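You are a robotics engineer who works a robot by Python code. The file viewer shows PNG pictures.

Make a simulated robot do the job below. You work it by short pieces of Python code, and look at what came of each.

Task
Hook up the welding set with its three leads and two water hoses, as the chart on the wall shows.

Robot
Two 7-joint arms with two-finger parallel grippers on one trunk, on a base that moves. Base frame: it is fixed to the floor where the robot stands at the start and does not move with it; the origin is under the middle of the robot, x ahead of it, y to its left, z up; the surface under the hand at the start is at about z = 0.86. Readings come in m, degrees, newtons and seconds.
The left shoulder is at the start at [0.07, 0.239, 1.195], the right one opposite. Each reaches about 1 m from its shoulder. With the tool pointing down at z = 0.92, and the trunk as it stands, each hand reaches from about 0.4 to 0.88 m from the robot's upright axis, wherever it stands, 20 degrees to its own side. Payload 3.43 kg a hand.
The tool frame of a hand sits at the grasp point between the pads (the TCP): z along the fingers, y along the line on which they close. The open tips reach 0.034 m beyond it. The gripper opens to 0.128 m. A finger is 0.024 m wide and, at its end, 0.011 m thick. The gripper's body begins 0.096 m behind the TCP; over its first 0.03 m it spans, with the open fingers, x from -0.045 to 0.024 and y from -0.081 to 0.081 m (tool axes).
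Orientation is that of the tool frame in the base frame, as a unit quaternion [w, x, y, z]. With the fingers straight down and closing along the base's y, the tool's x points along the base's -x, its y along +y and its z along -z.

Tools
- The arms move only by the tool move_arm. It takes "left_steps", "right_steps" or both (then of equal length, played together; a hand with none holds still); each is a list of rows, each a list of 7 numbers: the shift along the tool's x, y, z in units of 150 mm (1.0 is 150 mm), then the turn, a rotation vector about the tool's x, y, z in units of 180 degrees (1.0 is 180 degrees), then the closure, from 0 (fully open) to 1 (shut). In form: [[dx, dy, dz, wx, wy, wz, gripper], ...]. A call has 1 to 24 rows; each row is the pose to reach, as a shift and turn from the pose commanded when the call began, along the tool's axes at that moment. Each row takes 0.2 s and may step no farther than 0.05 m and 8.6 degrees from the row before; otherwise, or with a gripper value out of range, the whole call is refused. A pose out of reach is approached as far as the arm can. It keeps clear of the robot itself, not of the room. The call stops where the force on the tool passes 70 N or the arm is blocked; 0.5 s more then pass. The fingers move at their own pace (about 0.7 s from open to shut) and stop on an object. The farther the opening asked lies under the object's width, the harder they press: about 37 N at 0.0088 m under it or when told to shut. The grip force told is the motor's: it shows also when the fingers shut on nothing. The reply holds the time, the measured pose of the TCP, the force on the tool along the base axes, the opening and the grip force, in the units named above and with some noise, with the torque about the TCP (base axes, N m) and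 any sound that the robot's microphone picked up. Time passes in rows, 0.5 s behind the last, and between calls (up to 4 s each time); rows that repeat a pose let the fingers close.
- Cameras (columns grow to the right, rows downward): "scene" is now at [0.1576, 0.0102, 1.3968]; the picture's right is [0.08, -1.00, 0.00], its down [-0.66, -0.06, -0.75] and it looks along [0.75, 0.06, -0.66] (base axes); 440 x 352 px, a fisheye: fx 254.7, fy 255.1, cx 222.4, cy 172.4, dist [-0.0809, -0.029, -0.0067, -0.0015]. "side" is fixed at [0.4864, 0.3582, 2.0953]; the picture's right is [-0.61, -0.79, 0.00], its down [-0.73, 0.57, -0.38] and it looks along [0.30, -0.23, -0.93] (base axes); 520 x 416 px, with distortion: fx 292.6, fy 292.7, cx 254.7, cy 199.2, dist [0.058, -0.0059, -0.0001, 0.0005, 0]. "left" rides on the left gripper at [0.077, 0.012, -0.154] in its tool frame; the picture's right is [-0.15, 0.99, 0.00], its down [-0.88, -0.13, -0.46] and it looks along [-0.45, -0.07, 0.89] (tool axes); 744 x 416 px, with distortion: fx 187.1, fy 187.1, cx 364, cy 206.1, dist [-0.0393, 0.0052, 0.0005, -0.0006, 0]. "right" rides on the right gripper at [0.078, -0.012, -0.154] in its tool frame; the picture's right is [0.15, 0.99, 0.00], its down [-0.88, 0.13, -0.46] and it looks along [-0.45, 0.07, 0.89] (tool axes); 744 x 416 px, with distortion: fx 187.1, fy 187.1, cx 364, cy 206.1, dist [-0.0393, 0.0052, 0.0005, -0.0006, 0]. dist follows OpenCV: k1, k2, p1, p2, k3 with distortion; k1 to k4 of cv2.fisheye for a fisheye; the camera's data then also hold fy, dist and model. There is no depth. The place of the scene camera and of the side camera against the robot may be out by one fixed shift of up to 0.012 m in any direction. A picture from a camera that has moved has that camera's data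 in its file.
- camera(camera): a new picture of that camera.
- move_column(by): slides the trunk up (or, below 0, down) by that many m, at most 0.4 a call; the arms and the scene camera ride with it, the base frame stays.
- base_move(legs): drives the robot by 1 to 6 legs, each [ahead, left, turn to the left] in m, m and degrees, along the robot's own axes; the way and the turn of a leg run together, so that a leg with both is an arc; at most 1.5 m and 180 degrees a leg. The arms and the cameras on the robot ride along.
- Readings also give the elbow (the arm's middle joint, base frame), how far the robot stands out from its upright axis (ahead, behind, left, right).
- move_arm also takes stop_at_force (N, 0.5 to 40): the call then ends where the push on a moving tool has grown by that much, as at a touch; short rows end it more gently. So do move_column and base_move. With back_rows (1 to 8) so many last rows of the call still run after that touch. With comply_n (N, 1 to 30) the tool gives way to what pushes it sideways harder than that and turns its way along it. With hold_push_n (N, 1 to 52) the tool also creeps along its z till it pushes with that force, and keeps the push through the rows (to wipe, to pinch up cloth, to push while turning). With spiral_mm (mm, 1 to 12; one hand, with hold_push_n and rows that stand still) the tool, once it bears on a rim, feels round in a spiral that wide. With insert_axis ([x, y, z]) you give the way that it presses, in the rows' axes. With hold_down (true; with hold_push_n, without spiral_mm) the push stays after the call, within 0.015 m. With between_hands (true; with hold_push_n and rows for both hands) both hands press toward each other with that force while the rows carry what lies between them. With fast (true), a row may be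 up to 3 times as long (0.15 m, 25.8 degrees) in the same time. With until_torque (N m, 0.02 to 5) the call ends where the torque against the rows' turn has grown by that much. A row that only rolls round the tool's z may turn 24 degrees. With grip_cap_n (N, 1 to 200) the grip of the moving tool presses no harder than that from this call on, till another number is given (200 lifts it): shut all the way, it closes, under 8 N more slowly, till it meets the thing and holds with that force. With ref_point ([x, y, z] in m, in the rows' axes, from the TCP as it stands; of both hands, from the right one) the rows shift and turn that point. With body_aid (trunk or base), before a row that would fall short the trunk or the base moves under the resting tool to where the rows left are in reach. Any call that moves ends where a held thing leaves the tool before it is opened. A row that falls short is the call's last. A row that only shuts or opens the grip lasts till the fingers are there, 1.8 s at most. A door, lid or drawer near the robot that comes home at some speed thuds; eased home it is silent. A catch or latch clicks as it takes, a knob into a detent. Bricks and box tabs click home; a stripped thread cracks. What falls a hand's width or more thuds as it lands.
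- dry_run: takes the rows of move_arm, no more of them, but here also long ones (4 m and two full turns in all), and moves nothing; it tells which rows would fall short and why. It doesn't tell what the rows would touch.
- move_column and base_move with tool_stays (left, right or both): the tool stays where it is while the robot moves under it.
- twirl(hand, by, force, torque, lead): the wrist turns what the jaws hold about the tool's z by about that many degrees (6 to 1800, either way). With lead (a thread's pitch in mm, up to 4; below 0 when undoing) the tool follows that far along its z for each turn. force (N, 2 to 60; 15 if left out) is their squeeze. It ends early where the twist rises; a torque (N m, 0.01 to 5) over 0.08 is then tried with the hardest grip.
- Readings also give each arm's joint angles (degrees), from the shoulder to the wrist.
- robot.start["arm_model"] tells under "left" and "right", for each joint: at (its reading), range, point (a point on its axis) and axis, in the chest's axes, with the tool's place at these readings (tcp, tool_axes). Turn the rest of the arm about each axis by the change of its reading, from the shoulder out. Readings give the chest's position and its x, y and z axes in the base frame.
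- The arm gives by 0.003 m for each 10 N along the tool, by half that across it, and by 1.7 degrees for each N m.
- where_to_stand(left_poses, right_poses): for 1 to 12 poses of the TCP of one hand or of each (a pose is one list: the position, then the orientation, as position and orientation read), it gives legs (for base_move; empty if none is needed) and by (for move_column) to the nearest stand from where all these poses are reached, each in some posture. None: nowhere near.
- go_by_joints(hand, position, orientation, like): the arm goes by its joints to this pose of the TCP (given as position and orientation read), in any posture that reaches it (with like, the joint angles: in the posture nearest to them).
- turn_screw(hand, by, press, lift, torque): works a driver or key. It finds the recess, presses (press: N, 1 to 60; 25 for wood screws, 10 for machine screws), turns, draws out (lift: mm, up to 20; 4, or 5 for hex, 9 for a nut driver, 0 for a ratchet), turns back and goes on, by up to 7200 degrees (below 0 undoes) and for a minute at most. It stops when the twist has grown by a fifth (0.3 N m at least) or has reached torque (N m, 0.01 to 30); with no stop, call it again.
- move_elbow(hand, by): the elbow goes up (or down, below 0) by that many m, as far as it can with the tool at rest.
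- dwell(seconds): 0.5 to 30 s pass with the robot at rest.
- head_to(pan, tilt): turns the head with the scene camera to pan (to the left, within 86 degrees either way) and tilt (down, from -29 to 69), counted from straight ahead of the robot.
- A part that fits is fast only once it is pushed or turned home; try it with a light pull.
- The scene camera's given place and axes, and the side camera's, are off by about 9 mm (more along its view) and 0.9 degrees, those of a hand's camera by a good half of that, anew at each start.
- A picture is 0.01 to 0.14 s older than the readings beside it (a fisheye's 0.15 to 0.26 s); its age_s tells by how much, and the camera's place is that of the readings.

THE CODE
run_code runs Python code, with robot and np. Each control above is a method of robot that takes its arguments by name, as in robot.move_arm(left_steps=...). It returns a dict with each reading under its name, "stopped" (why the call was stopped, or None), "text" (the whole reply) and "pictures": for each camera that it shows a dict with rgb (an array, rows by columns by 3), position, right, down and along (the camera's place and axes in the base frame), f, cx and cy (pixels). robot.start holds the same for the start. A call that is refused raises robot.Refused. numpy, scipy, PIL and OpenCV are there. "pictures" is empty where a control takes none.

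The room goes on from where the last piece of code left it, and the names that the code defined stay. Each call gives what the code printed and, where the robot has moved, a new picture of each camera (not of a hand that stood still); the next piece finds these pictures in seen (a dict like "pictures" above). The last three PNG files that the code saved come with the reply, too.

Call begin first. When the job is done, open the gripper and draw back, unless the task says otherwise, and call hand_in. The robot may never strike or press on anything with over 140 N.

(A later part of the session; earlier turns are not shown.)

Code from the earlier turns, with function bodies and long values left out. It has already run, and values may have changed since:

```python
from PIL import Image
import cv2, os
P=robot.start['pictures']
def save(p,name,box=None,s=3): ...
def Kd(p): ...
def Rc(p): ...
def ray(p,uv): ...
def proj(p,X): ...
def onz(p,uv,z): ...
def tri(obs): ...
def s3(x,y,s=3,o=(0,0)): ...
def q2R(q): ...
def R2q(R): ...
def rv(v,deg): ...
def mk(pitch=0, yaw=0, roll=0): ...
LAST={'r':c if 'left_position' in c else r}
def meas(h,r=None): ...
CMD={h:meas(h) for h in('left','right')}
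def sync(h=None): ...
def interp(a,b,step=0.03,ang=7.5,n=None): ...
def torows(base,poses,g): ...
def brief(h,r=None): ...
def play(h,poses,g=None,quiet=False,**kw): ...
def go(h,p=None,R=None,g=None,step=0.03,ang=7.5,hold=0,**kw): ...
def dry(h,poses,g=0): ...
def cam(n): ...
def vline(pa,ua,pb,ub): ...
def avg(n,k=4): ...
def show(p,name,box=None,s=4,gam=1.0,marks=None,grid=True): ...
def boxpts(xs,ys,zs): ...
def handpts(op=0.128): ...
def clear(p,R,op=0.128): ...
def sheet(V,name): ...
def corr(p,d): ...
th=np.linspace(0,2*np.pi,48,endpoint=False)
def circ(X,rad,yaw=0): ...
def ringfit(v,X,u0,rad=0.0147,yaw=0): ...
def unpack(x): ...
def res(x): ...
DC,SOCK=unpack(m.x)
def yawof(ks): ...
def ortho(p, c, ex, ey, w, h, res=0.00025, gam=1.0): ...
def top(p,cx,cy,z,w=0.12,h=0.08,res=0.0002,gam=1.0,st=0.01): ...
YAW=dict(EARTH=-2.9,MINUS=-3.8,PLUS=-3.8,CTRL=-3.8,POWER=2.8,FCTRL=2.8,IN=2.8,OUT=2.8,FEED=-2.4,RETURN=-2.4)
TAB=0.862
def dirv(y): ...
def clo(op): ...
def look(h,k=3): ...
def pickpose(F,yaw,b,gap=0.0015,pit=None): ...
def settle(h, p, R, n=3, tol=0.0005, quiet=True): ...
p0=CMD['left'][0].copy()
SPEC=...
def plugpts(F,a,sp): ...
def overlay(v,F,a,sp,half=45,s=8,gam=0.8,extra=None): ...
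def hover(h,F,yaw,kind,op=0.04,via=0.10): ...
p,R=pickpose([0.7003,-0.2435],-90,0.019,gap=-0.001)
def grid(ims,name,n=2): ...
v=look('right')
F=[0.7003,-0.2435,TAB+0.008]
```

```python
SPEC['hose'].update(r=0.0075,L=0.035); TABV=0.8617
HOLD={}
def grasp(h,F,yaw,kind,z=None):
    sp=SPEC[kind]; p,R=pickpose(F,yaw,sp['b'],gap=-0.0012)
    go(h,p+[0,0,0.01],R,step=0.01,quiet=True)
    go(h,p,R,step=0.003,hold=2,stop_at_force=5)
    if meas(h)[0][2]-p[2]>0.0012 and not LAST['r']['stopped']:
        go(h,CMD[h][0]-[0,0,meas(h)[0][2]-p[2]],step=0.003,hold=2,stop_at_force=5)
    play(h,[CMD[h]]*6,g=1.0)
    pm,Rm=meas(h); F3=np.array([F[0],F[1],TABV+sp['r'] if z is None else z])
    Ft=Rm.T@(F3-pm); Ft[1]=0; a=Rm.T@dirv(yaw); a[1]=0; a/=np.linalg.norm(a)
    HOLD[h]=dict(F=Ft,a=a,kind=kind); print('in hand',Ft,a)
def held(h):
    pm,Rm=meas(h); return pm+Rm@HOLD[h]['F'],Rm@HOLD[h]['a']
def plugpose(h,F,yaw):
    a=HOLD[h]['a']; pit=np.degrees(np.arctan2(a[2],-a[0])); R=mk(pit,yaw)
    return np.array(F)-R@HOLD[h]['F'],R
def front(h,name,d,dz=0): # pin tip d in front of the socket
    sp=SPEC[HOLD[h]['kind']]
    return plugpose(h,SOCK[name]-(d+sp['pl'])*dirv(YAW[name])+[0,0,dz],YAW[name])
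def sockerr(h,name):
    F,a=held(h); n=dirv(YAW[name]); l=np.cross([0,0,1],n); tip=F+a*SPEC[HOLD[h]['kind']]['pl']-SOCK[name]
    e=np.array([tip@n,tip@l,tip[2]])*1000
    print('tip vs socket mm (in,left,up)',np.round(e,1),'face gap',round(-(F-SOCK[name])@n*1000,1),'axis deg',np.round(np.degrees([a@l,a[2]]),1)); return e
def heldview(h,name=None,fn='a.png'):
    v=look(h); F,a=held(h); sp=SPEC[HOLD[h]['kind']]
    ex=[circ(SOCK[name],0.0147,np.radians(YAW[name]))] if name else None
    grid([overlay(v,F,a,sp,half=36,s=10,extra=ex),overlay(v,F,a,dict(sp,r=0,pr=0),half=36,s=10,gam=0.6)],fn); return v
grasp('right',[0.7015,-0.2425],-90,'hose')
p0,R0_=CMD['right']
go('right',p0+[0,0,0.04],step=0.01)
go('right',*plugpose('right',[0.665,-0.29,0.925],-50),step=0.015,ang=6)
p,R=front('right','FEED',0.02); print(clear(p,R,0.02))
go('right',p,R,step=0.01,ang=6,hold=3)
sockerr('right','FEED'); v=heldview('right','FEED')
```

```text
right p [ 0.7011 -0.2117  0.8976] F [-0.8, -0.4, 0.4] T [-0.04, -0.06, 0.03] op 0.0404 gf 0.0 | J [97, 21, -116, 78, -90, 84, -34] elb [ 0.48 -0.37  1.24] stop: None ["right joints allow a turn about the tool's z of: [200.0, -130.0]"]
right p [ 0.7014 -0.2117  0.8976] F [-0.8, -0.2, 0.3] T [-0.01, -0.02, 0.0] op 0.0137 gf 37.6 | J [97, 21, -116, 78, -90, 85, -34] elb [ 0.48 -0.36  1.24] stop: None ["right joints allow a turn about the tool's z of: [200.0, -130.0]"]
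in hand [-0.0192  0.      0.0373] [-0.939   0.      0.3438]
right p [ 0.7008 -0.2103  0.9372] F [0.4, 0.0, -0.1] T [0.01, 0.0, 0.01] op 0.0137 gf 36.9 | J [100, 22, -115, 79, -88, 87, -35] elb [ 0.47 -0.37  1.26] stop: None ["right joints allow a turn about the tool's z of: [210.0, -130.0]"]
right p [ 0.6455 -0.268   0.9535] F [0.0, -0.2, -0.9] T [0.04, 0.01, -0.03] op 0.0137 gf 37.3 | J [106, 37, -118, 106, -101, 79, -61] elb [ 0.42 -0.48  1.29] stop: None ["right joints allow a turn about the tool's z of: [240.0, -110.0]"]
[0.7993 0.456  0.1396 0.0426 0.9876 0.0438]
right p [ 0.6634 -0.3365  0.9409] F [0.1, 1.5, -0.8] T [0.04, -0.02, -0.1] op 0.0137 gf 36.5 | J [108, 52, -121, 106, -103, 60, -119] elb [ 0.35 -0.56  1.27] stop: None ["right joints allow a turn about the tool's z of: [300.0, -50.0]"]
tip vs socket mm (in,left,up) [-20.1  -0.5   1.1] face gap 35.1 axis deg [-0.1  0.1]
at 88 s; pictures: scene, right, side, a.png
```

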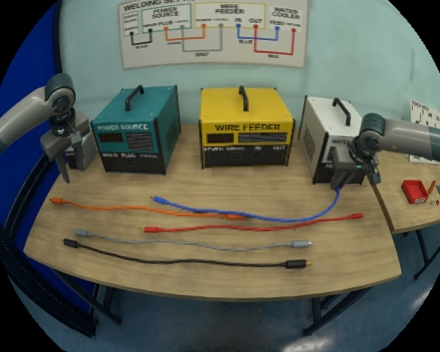

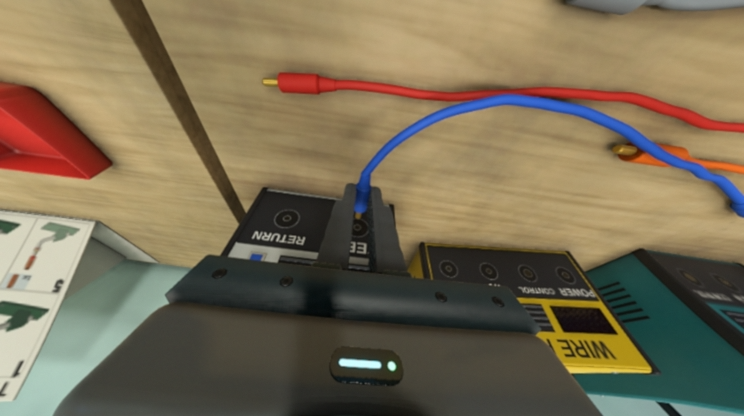

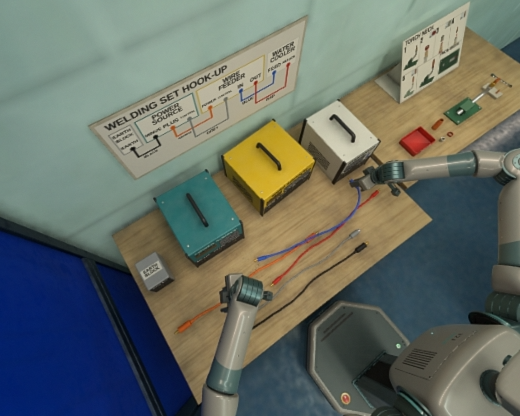

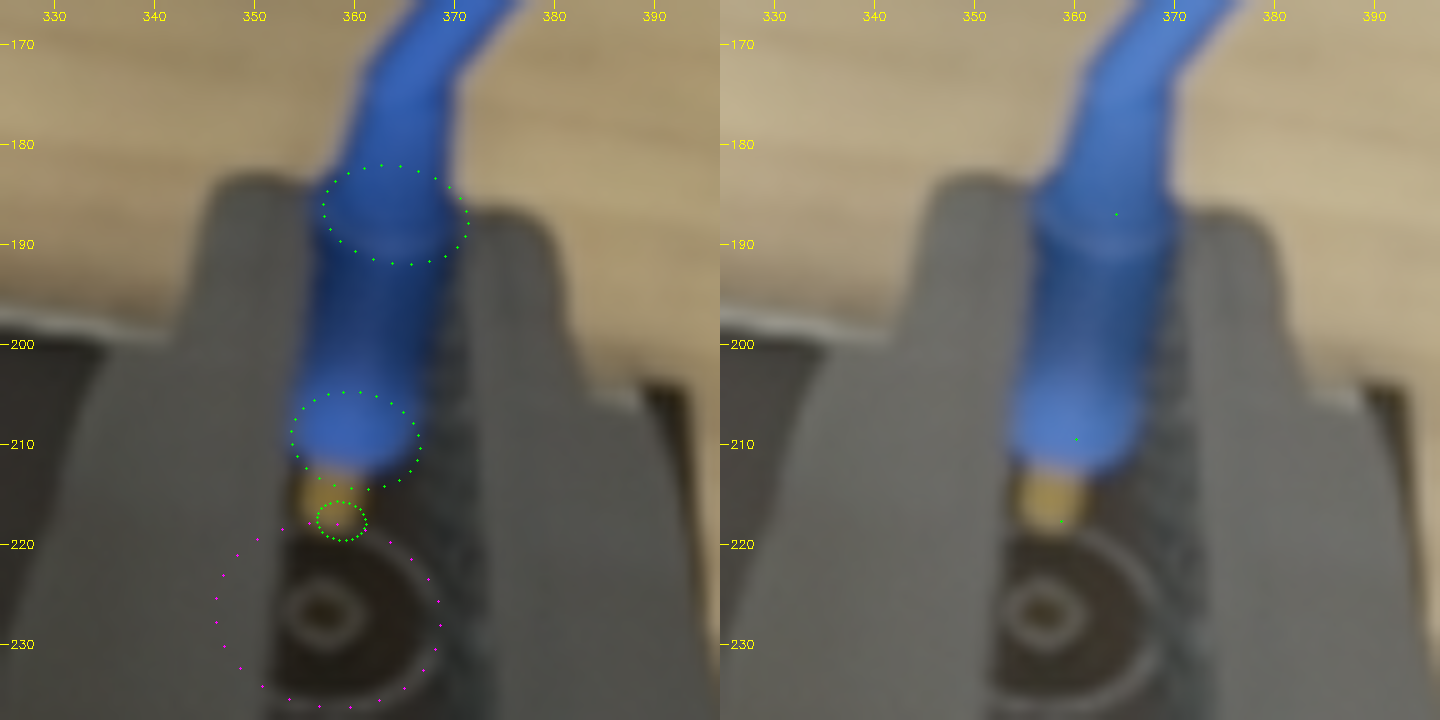

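```python
def adj(h,lat=0,up=0,fwd=0):
    a=HOLD[h]['a']; y=np.array([0,1.,0]); u=np.cross(a,y); HOLD[h]['F']=HOLD[h]['F']+lat*y+up*u+fwd*a
adj('right',lat=-0.0009,up=-0.0006)
def approach(h,name,d=0.003):
    p,R=front(h,name,d); off=CMD[h][0]-meas(h)[0]
    if np.linalg.norm(off)>0.004: off*=0
    go(h,p+off,R,step=0.004,hold=2,stop_at_force=6,quiet=True); return sockerr(h,name)
def push(h,name,dist,f=6,step=0.001,lat=0,up=0,**kw):
    n=dirv(YAW[name]); l=np.cross([0,0,1],n)
    r=go(h,CMD[h][0]+dist*n+lat*l+[0,0,up],step=step,stop_at_force=f,**kw); return sockerr(h,name)
e=approach('right','FEED')
e=push('right','FEED',0.012,6)
v=heldview('right','FEED')
```

```text
tip vs socket mm (in,left,up) [-1.7  0.  -1.1] face gap 16.7 axis deg [-0.1  0.1]
right p [ 0.6828 -0.3361  0.9398] F [-2.7, 0.6, -0.9] T [0.01, 0.02, -0.12] op 0.0137 gf 37.0 | J [106, 50, -120, 102, -100, 60, -122] elb [ 0.36 -0.55  1.27] stop: stopped in row 6 (right hand): the force on the tool changed by as much as was asked; the commanded pose now lies on the row's line, as far along as the tool got ["right joints allow a turn about the tool's z of: [300.0, -50.0]", "stopped in row 6 (right hand): the force on the tool changed by as much as was asked; the commanded pose now lies on the row's line, as far along as the tool got"]
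tip vs socket mm (in,left,up) [-1.1 -0.2 -1.1] face gap 16.1 axis deg [-0.2 -0.5]
at 97 s; pictures: scene, right, side, a.png
```

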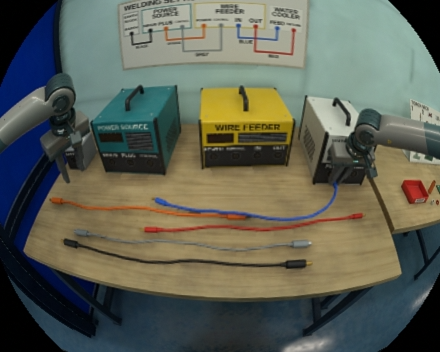

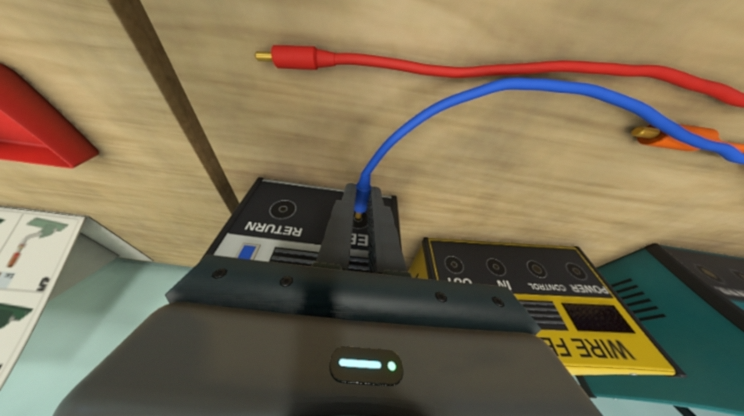

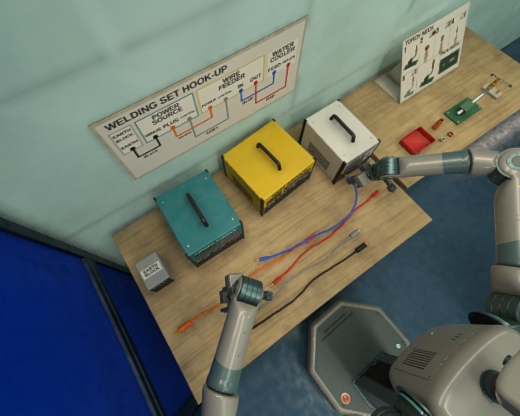

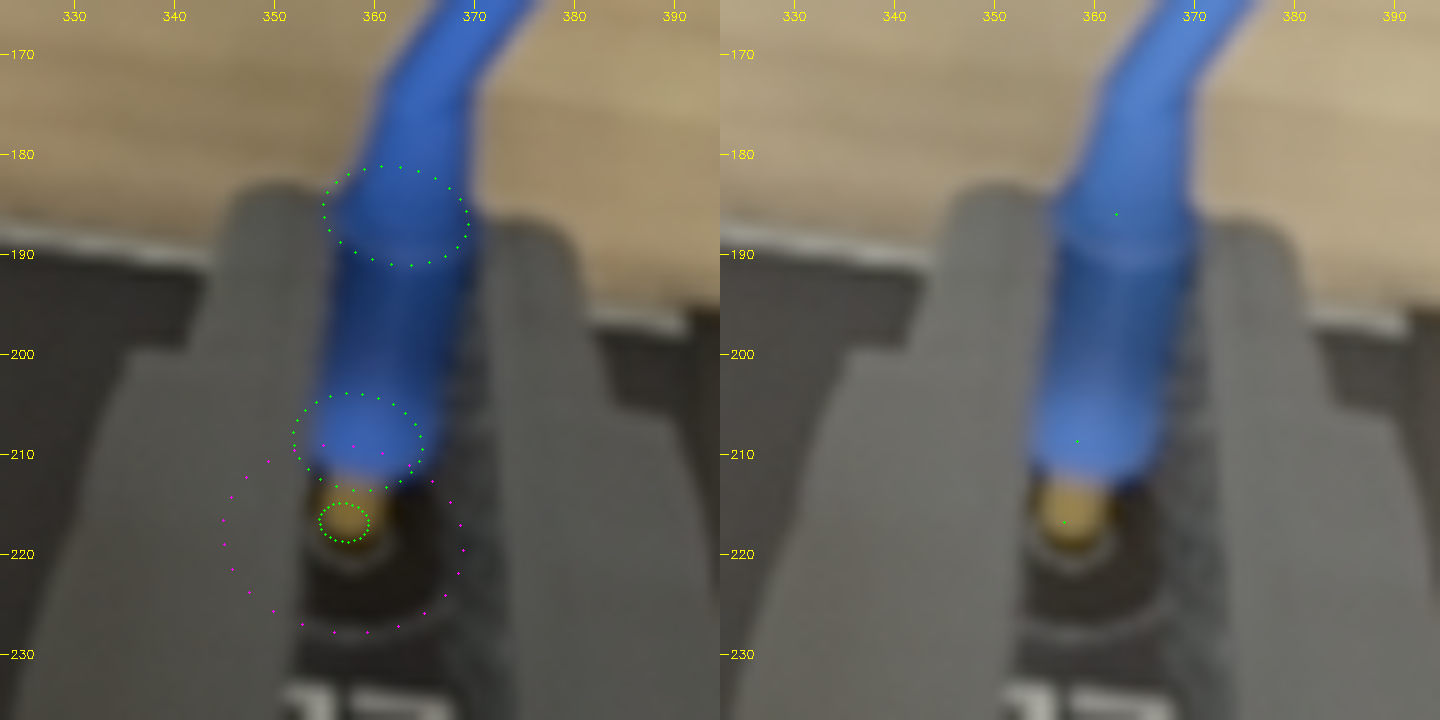

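```python
adj('right',lat=0.0006)
def fresh():
    LAST['r']=robot.dwell(seconds=0.5); return LAST['r']
def spiral(h,name,f=15,mm=3):
    a=HOLD[h]['a']
    r=play(h,[CMD[h]]*3,hold_push_n=f,spiral_mm=mm,insert_axis=[float(x) for x in a]); return sockerr(h,name)
_hv=heldview
def heldview(h,name=None,fn='a.png'):
    fresh(); return _hv(h,name,fn)
e=spiral('right','FEED',15,3)
v=heldview('right','FEED'); sockerr('right','FEED')
```

```text
right p [ 0.6952 -0.3379  0.9467] F [-7.8, -0.2, 3.7] T [-0.08, -0.05, -0.15] op 0.0137 gf 37.0 | J [105, 48, -117, 94, -92, 62, -131] elb [ 0.37 -0.54  1.27] stop: stopped in row 3 (right hand): it sank and bears again, or is held from two sides; the commanded pose is now the measured one ["right joints allow a turn about the tool's z of: [300.0, -40.0]", 'the right tool went since the first touch: [0.0141, -0.0013, 0.0065]', 'stopped in row 3 (right hand): it sank and bears again, or is held from two sides; the commanded pose is now the measured one']
tip vs socket mm (in,left,up) [8.8 0.2 2.2] face gap 6.2 axis deg [ 0.4 -5.3]
tip vs socket mm (in,left,up) [8.7 0.3 2. ] face gap 6.2 axis deg [ 0.5 -5.4]
at 111 s; pictures: scene, right, side, a.png
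```

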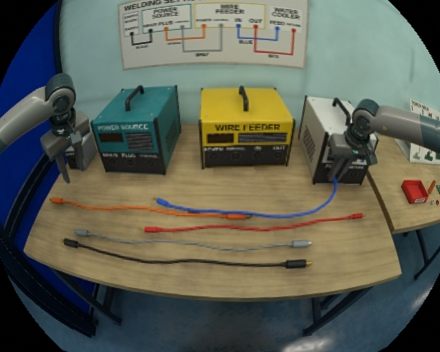

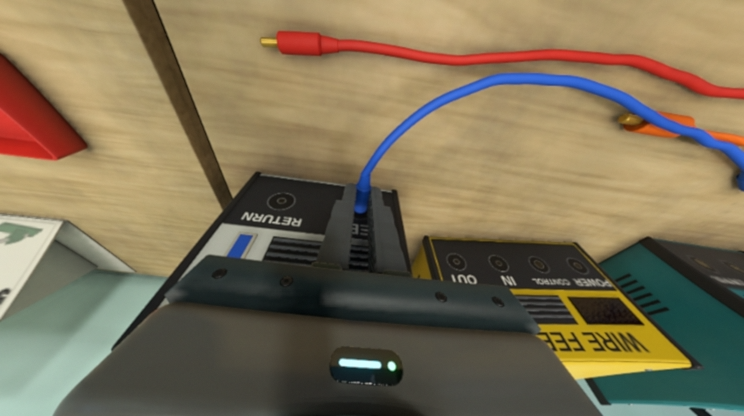

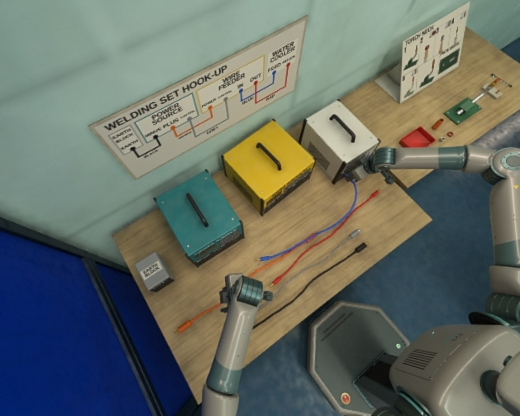

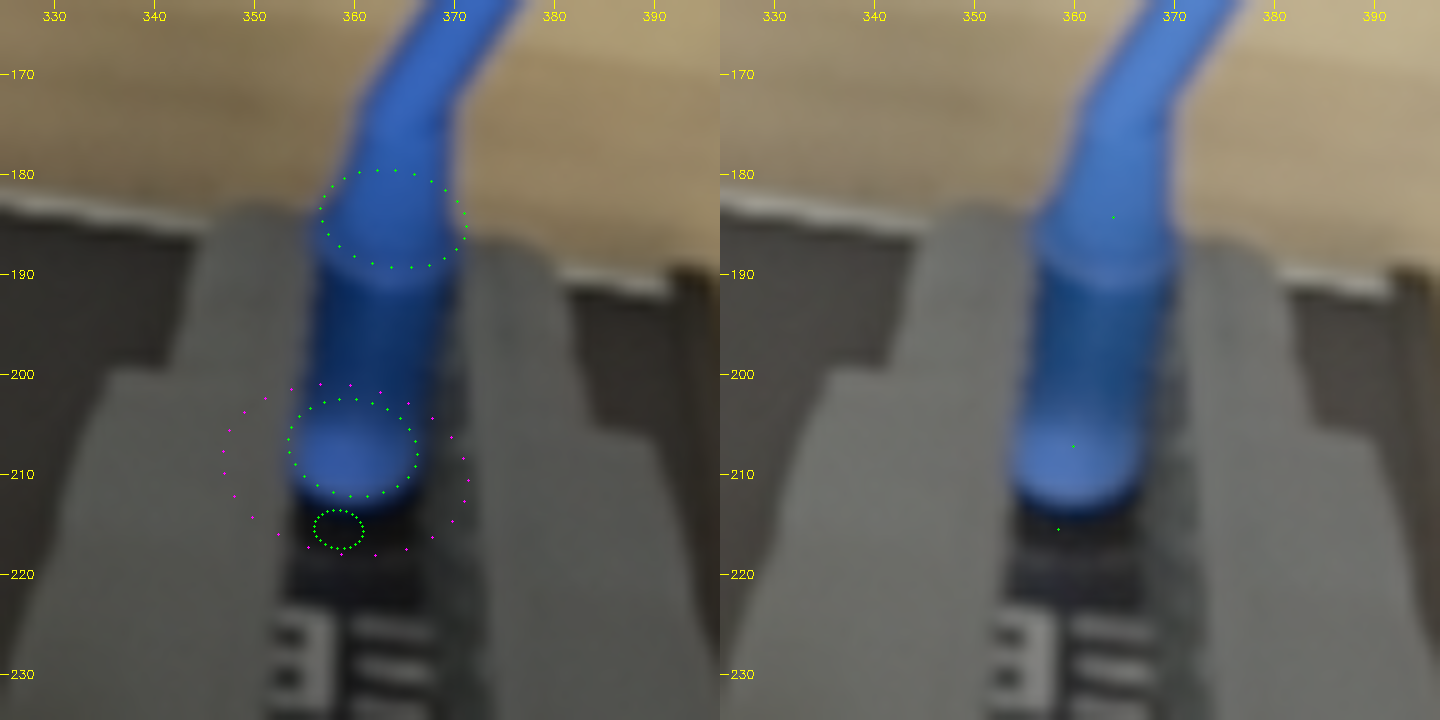

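```python
print(LAST['r']['text'])
def level(h,name,center=0.0):
    F,a=held(h); n=dirv(YAW[name]); piv=F+a*max(0,-(F-SOCK[name])@n+0.004)
    pm,Rm=meas(h); pt=Rm.T@(piv-pm); R=plugpose(h,F,YAW[name])[1]
    d=piv-SOCK[name]; d-=n*(d@n); piv=piv-center*d
    sync(h); ps=[(piv-Ri@pt,Ri) for _,Ri in interp(CMD[h],(pm,R),ang=1.0)]
    play(h,ps+[ps[-1]],stop_at_force=15); return sockerr(h,name)
e=level('right','FEED',0.5)
e=push('right','FEED',0.012,18)
v=heldview('right','FEED')
```

```text
time: 111.1
left_position: [0.5987, 0.3985, 1.052]
left_orientation: [0.152, -0.492, 0.853, 0.087]
left_contact_force: [0.3, 0.7, -0.2]
left_mean force: [-0.03, -0.12, 0.06]
left_wrist_torque: [0.02, -0.03, 0.01]
left_opening: 0.0451
left_finger_force: 0.0
left_joint angles: [104.1, 56.4, -97.2, 110.1, 80.0, -99.2, 111.5]
left_elbow: [0.3262, 0.5798, 1.2567]
right_position: [0.6952, -0.338, 0.9466]
right_orientation: [0.128, 0.019, 0.992, 0.009]
right_contact_force: [-6.3, 0.2, 1.3]
right_mean force: [-6.23, -0.45, 2.12]
right_wrist_torque: [-0.06, -0.07, -0.15]
right_opening: 0.0137
right_finger_force: 36.5
right_joint angles: [105.2, 47.8, -117.4, 94.3, -91.5, 62.4, -130.9]
right_elbow: [0.3746, -0.5406, 1.269]
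trunk travel left (down, up): [-0.681, 0.259]
robot x, y, heading: [-0.0003, 0.0009, 0.1]
stands out: [0.717, 0.299, 0.655, 0.622]
chest position: [0.0044, -0.0001, 1.2]
chest axes: [[1.0, 0.0001, -0.0031], [-0.0001, 1.0, -0.0002], [0.0031, 0.0002, 1.0]]
head pan, tilt: [0.1, 40.0]
right p [ 0.6934 -0.337   0.9425] F [-6.9, 0.5, 3.0] T [0.0, -0.01, -0.1] op 0.0137 gf 37.2 | J [105, 49, -118, 99, -100, 60, -124] elb [ 0.36 -0.54  1.26] stop: None ["right joints allow a turn about the tool's z of: [300.0, -50.0]"]
tip vs socket mm (in,left,up) [9.7 0.3 1.9] face gap 5.3 axis deg [ 0.1 -0.2]
right p [ 0.6989 -0.3372  0.9436] F [-21.3, 1.2, 5.6] T [0.05, 0.24, -0.04] op 0.0137 gf 36.6 | J [105, 48, -118, 97, -98, 60, -126] elb [ 0.37 -0.54  1.26] stop: None ["right joints allow a turn about the tool's z of: [300.0, -40.0]", 'heard: snap']
  !! off command by 0.0057
tip vs socket mm (in,left,up) [15.   0.3  2.6] face gap 0.0 axis deg [ 0.1 -0.6]
at 116 s; pictures: scene, right, side, a.png
```

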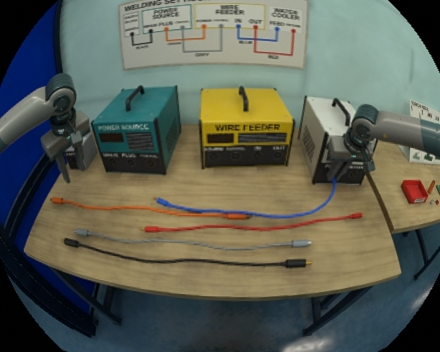

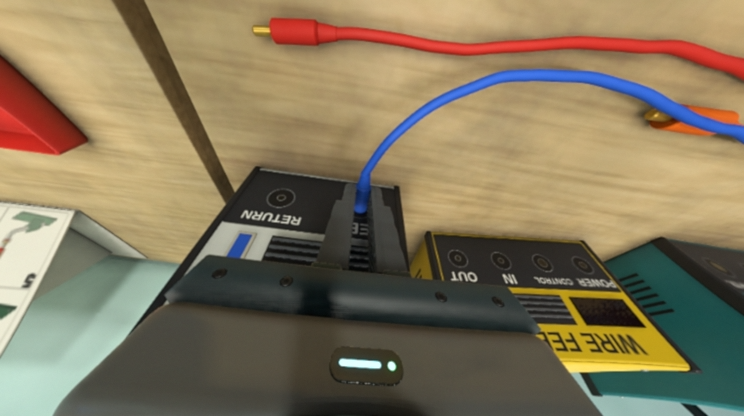

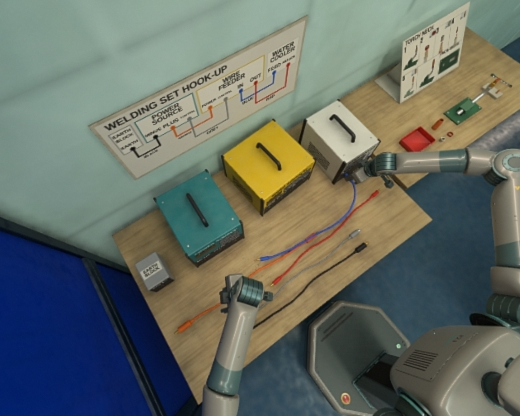

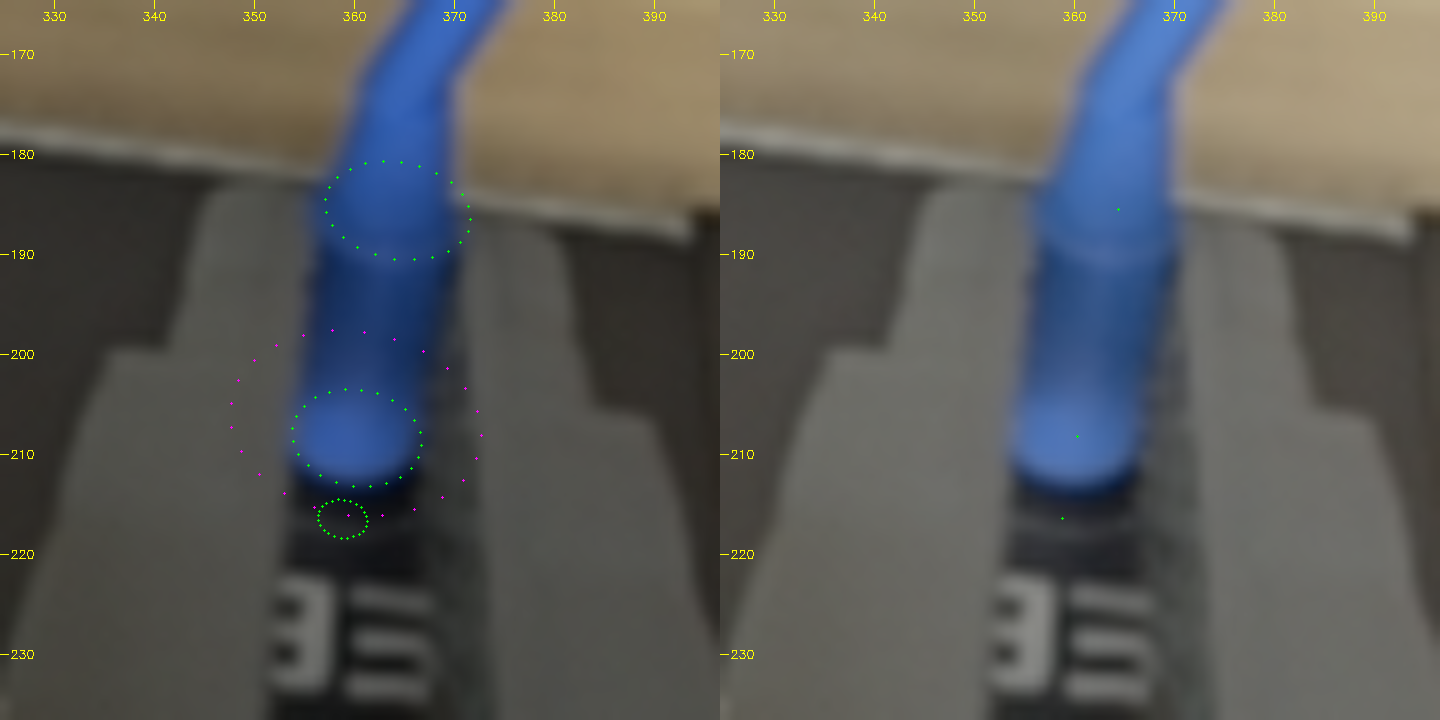

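```python
def Fax(h,name):
    r=fresh(); f=np.array(r.get(h+'_mean force',r[h+'_contact_force'])); return float(f@dirv(YAW[name])),f
def pulltest(h,name,lim=5.0):
    n=dirv(YAW[name]); x0=meas(h)[0]@n
    for i in range(14):
        f,fv=Fax(h,name); dx=(meas(h)[0]@n-x0)*1000
        print('  axial F %.1f'%f,fv,'moved %.1f mm'%dx)
        if f>lim or dx<-4: break
        st=0.002 if f<-10 else 0.001
        r=play(h,[(CMD[h][0]-st*n,CMD[h][1])]*2,quiet=True)
        if 'heard' in r['text']: print([l for l in r['text'].split('\n') if 'heard' in l])
    return f,dx
pulltest('right','FEED')
```

```text
axial F -21.2 [-21.17   1.51   5.8 ] moved 0.0 mm
  axial F -19.3 [-19.22   1.6    5.51] moved 0.0 mm
  axial F -14.7 [-14.63   1.8    4.5 ] moved -0.1 mm
  axial F -9.5 [-9.39  1.76  4.08] moved -0.2 mm
  axial F -6.1 [-6.08 -0.03  3.95] moved -0.3 mm
  axial F -3.8 [-3.86 -0.69  3.78] moved -0.4 mm
  axial F -1.5 [-1.49 -0.41  3.47] moved -0.3 mm
  !! off command by 0.0043
  axial F 0.4 [ 0.39 -0.5   3.16] moved -0.4 mm
  !! off command by 0.0052
  axial F 2.7 [ 2.68 -0.14  2.44] moved -0.5 mm
  !! off command by 0.0061
  axial F 4.8 [ 4.78 -0.01  2.21] moved -0.6 mm
  !! off command by 0.0069
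  axial F 7.2 [ 7.2  -0.7   1.67] moved -0.7 mm
at 127 s; pictures: scene, side
```

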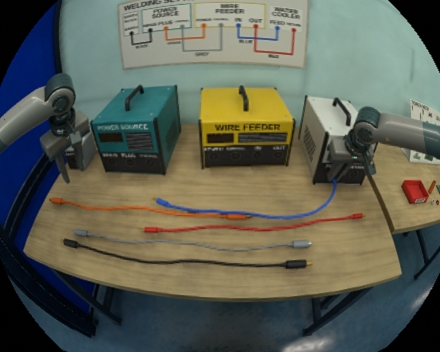

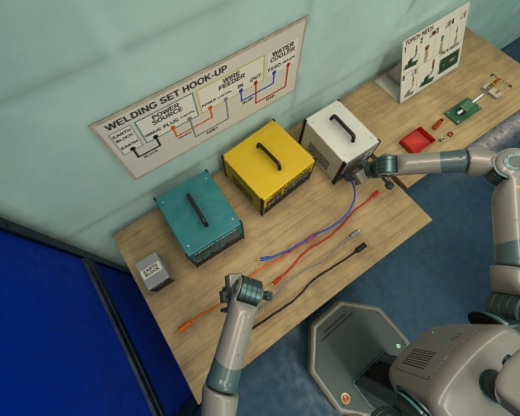

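```python
def release(h,name,op=0.04,ease=0.004):
    n=dirv(YAW[name])
    play(h,[(CMD[h][0]+ease*n,CMD[h][1])]*2,quiet=True); print('F before opening',LAST['r'][h+'_contact_force'])
    play(h,[CMD[h]]*4,g=clo(op),quiet=True); sync(h)
    go(h,CMD[h][0]-0.035*CMD[h][1][:,2]-0.003*n,step=0.007,hold=1,quiet=True); sync(h)
    go(h,CMD[h][0]+[0,0,0.04]-0.03*n,step=0.015,hold=2); sync(h)
release('right','FEED')
v=look('right'); show(v,'a.png',(220,20,520,260),4,0.8)
grid([top(v,0.575,-0.40,TABV+0.0075,0.16,0.12)],'b.png',1)
```

```text
F before opening [0.5, 0.0, 2.0]
right p [ 0.6519 -0.335   1.0117] F [-0.9, -0.4, 0.5] T [-0.01, 0.0, 0.0] op 0.0396 gf 0.1 | J [114, 54, -117, 108, -97, 67, -122] elb [ 0.33 -0.57  1.3 ] stop: None ["right joints allow a turn about the tool's z of: [290.0, -50.0]"]
at 132 s; pictures: scene, right, side, a.png, b.png
```

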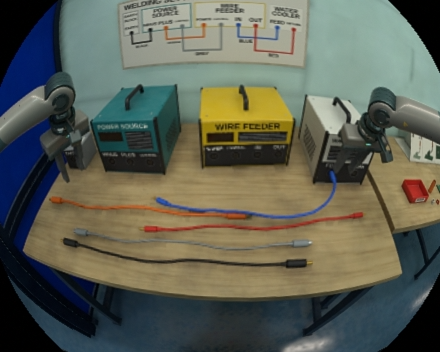

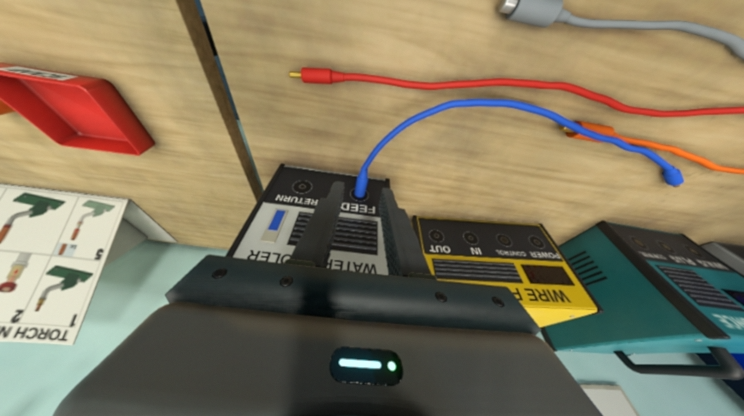

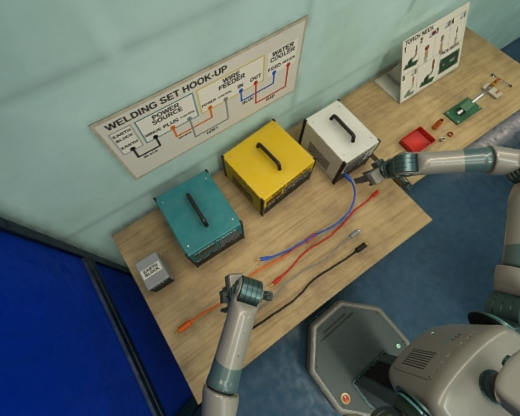

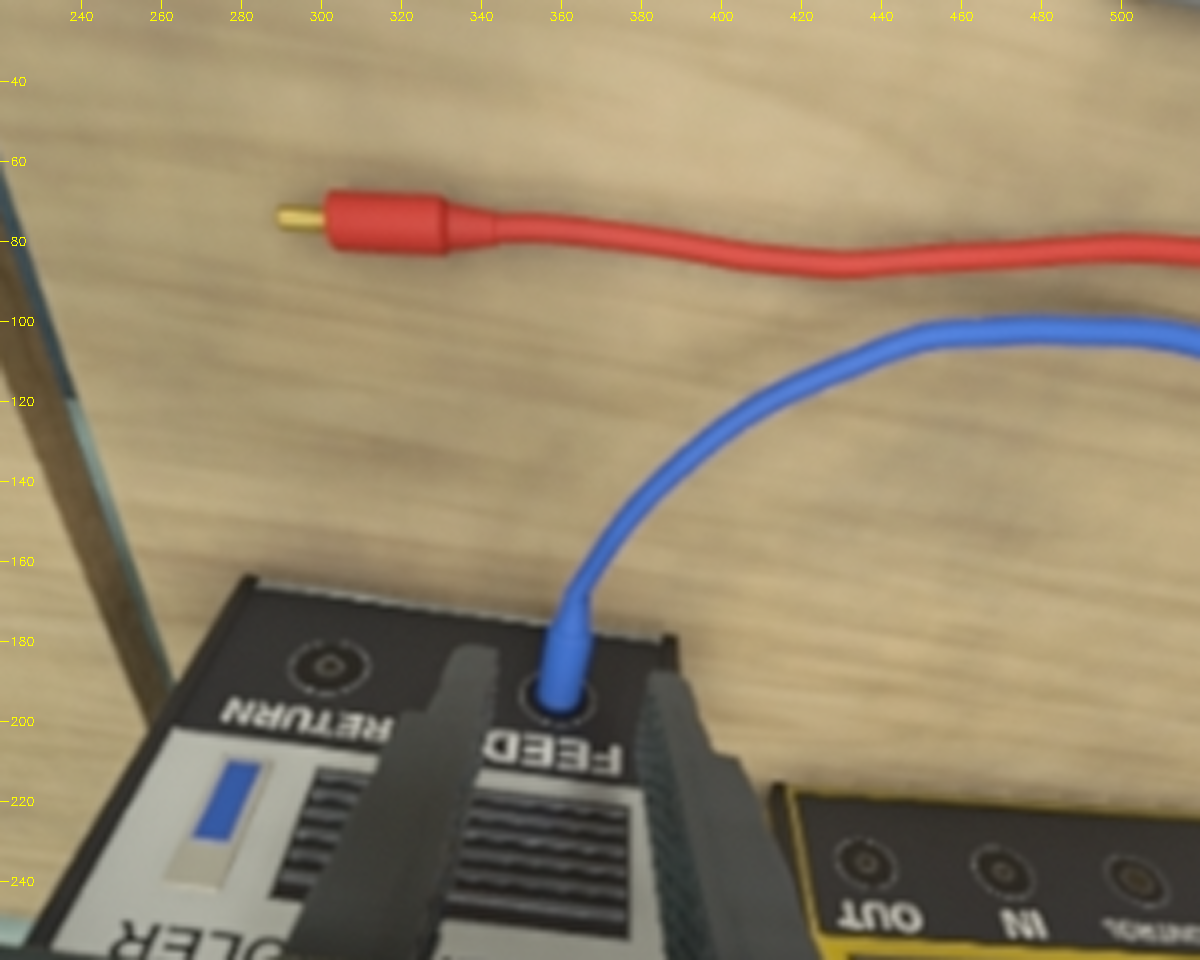

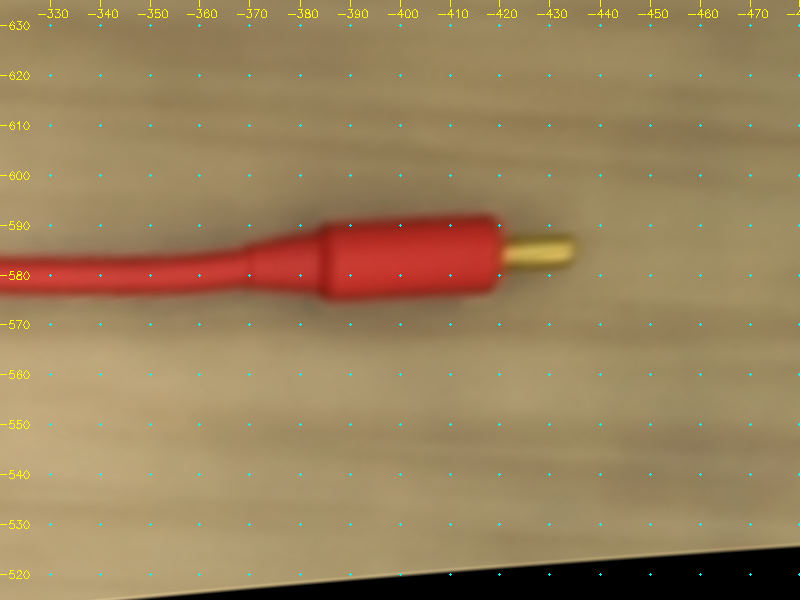

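```python
def hover(h,F,yaw,kind,op=0.04,via=0.10):
    sp=SPEC[kind]; p,R=pickpose(F,yaw,sp['b'],gap=-0.001)
    print('clear',clear(p,R,op)[:5])
    go(h,p+[0,0,via],R,g=clo(op)); go(h,p+[0,0,0.03],R,step=0.015,hold=3)
    v=look(h); F3=[F[0],F[1],TABV+sp['r']]
    grid([overlay(v,F3,dirv(yaw),sp,half=36,s=10),top(v,F[0],F[1],F3[2],0.144,0.144)],'a.png'); return v
v=hover('right',[0.5843,-0.4195],-87,'hose',via=0.11)
```

```text
clear [0.784  0.4477 0.1642 0.0619 0.9617]
right p [ 0.5839 -0.3896  1.0091] F [0.5, 0.2, 0.2] T [0.02, -0.02, 0.0] op 0.0396 gf 0.1 | J [114, 50, -120, 107, -91, 91, -40] elb [ 0.35 -0.55  1.31] stop: None ["right joints allow a turn about the tool's z of: [210.0, -130.0]"]
right p [ 0.5828 -0.3895  0.9286] F [-0.4, -0.8, 0.5] T [-0.01, -0.01, -0.01] op 0.0396 gf 0.0 | J [108, 49, -123, 107, -97, 84, -36] elb [ 0.36 -0.54  1.27] stop: None ["right joints allow a turn about the tool's z of: [210.0, -130.0]"]
at 136 s; pictures: scene, right, side, a.png
```

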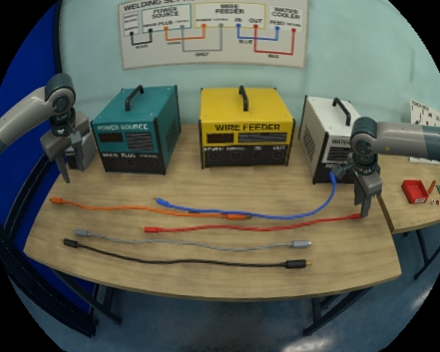

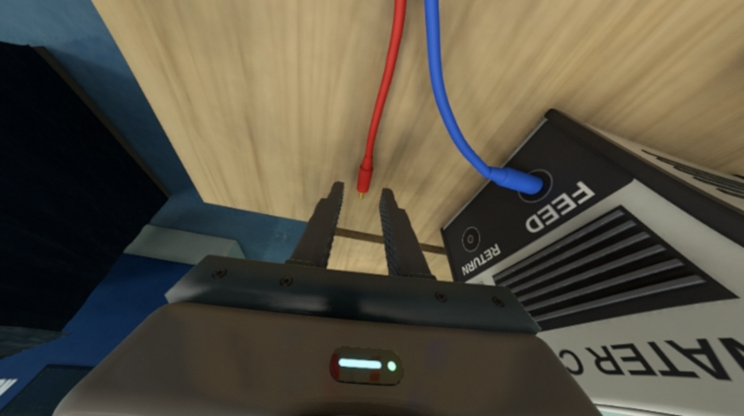

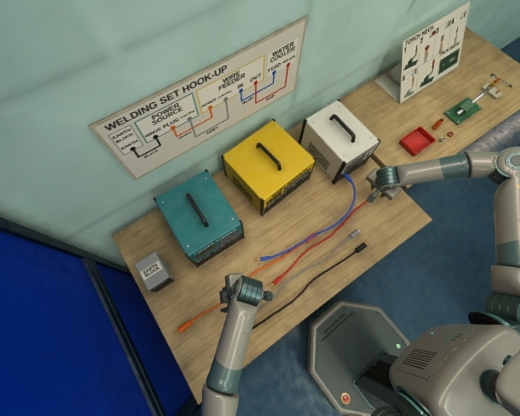

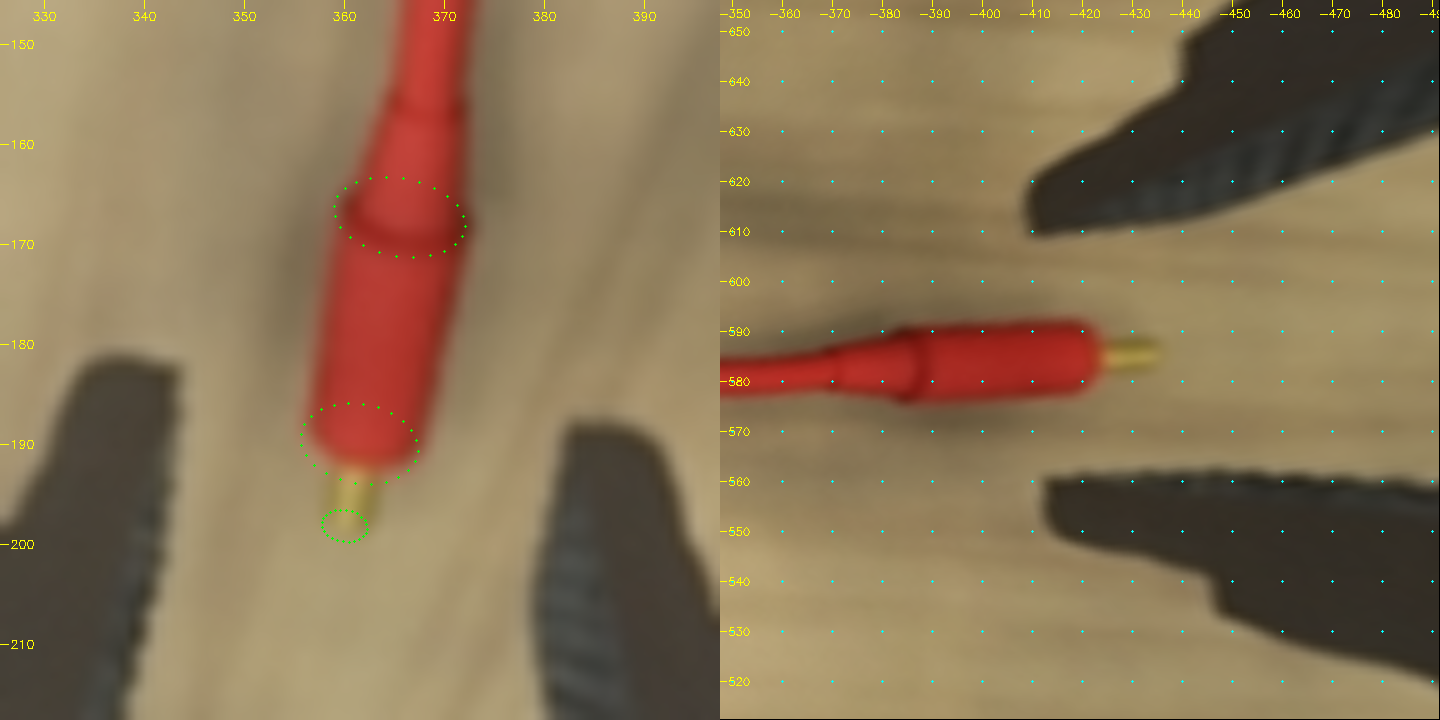

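```python
def mount(h):
    fresh(); c=cam(h); pm,Rm=meas(h); return Rm.T@(c['position']-pm),Rm.T@Rc(c)
for h in('left','right'):
    pm,Rm=meas(h,robot.start); c=P[h]; print('start',h,Rm.T@(c['position']-pm),(Rm.T@Rc(c))[:,2])
t,M=mount('right'); print(t,M[:,2])
grasp('right',[0.5848,-0.4192],-87,'hose')
t,M=mount('right'); print(t,M[:,2])
p0,R0_=CMD['right']
go('right',p0+[0,0,0.035],step=0.01,quiet=True)
go('right',*plugpose('right',[0.63,-0.44,0.915],-45),step=0.012,ang=6,quiet=True)
p,R=front('right','RETURN',0.015); print(clear(p,R,0.02))
go('right',p,R,step=0.01,ang=6,hold=3)
t,M=mount('right'); print(t,M[:,2])
sockerr('right','RETURN'); v=heldview('right','RETURN')
```

```text
start left [ 0.0768  0.0112 -0.1535] [-0.4501 -0.068   0.8904]
start right [ 0.0764 -0.0115 -0.1534] [-0.4516  0.0646  0.8898]
[ 0.0773 -0.0122 -0.1533] [-0.4503  0.0651  0.8905]
right p [ 0.5846 -0.3895  0.8993] F [1.0, 0.0, 0.1] T [-0.02, -0.01, 0.0] op 0.0396 gf 0.0 | J [105, 48, -124, 106, -99, 81, -35] elb [ 0.37 -0.54  1.26] stop: None ["right joints allow a turn about the tool's z of: [210.0, -130.0]"]
right p [ 0.5844 -0.3893  0.8956] F [0.2, -0.8, 0.6] T [0.0, -0.03, 0.02] op 0.0396 gf 0.2 | J [104, 48, -124, 106, -99, 81, -35] elb [ 0.37 -0.54  1.26] stop: None ["right joints allow a turn about the tool's z of: [210.0, -130.0]"]
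right p [ 0.5842 -0.3892  0.8956] F [-0.8, -0.8, 1.9] T [-0.03, -0.01, -0.02] op 0.0135 gf 37.1 | J [104, 48, -124, 106, -99, 81, -35] elb [ 0.37 -0.54  1.26] stop: None ["right joints allow a turn about the tool's z of: [210.0, -130.0]"]
in hand [-0.0191  0.      0.0351] [-0.9395  0.      0.3426]
[ 0.078  -0.0118 -0.1536] [-0.4512  0.0662  0.89  ]
[0.8877 0.544  0.1736 0.0405 1.0784 0.0416]
right p [ 0.6665 -0.4275  0.9398] F [1.2, 0.0, 0.0] T [0.01, -0.02, -0.07] op 0.0135 gf 36.9 | J [109, 59, -123, 100, -99, 57, -134] elb [ 0.31 -0.6   1.26] stop: None ["right joints allow a turn about the tool's z of: [310.0, -30.0]"]
[ 0.0771 -0.013  -0.1524] [-0.4486  0.0663  0.8913]
tip vs socket mm (in,left,up) [-14.1  -0.7   2.1] face gap 29.1 axis deg [0.1 0.3]
at 150 s; pictures: scene, right, side, a.png
```

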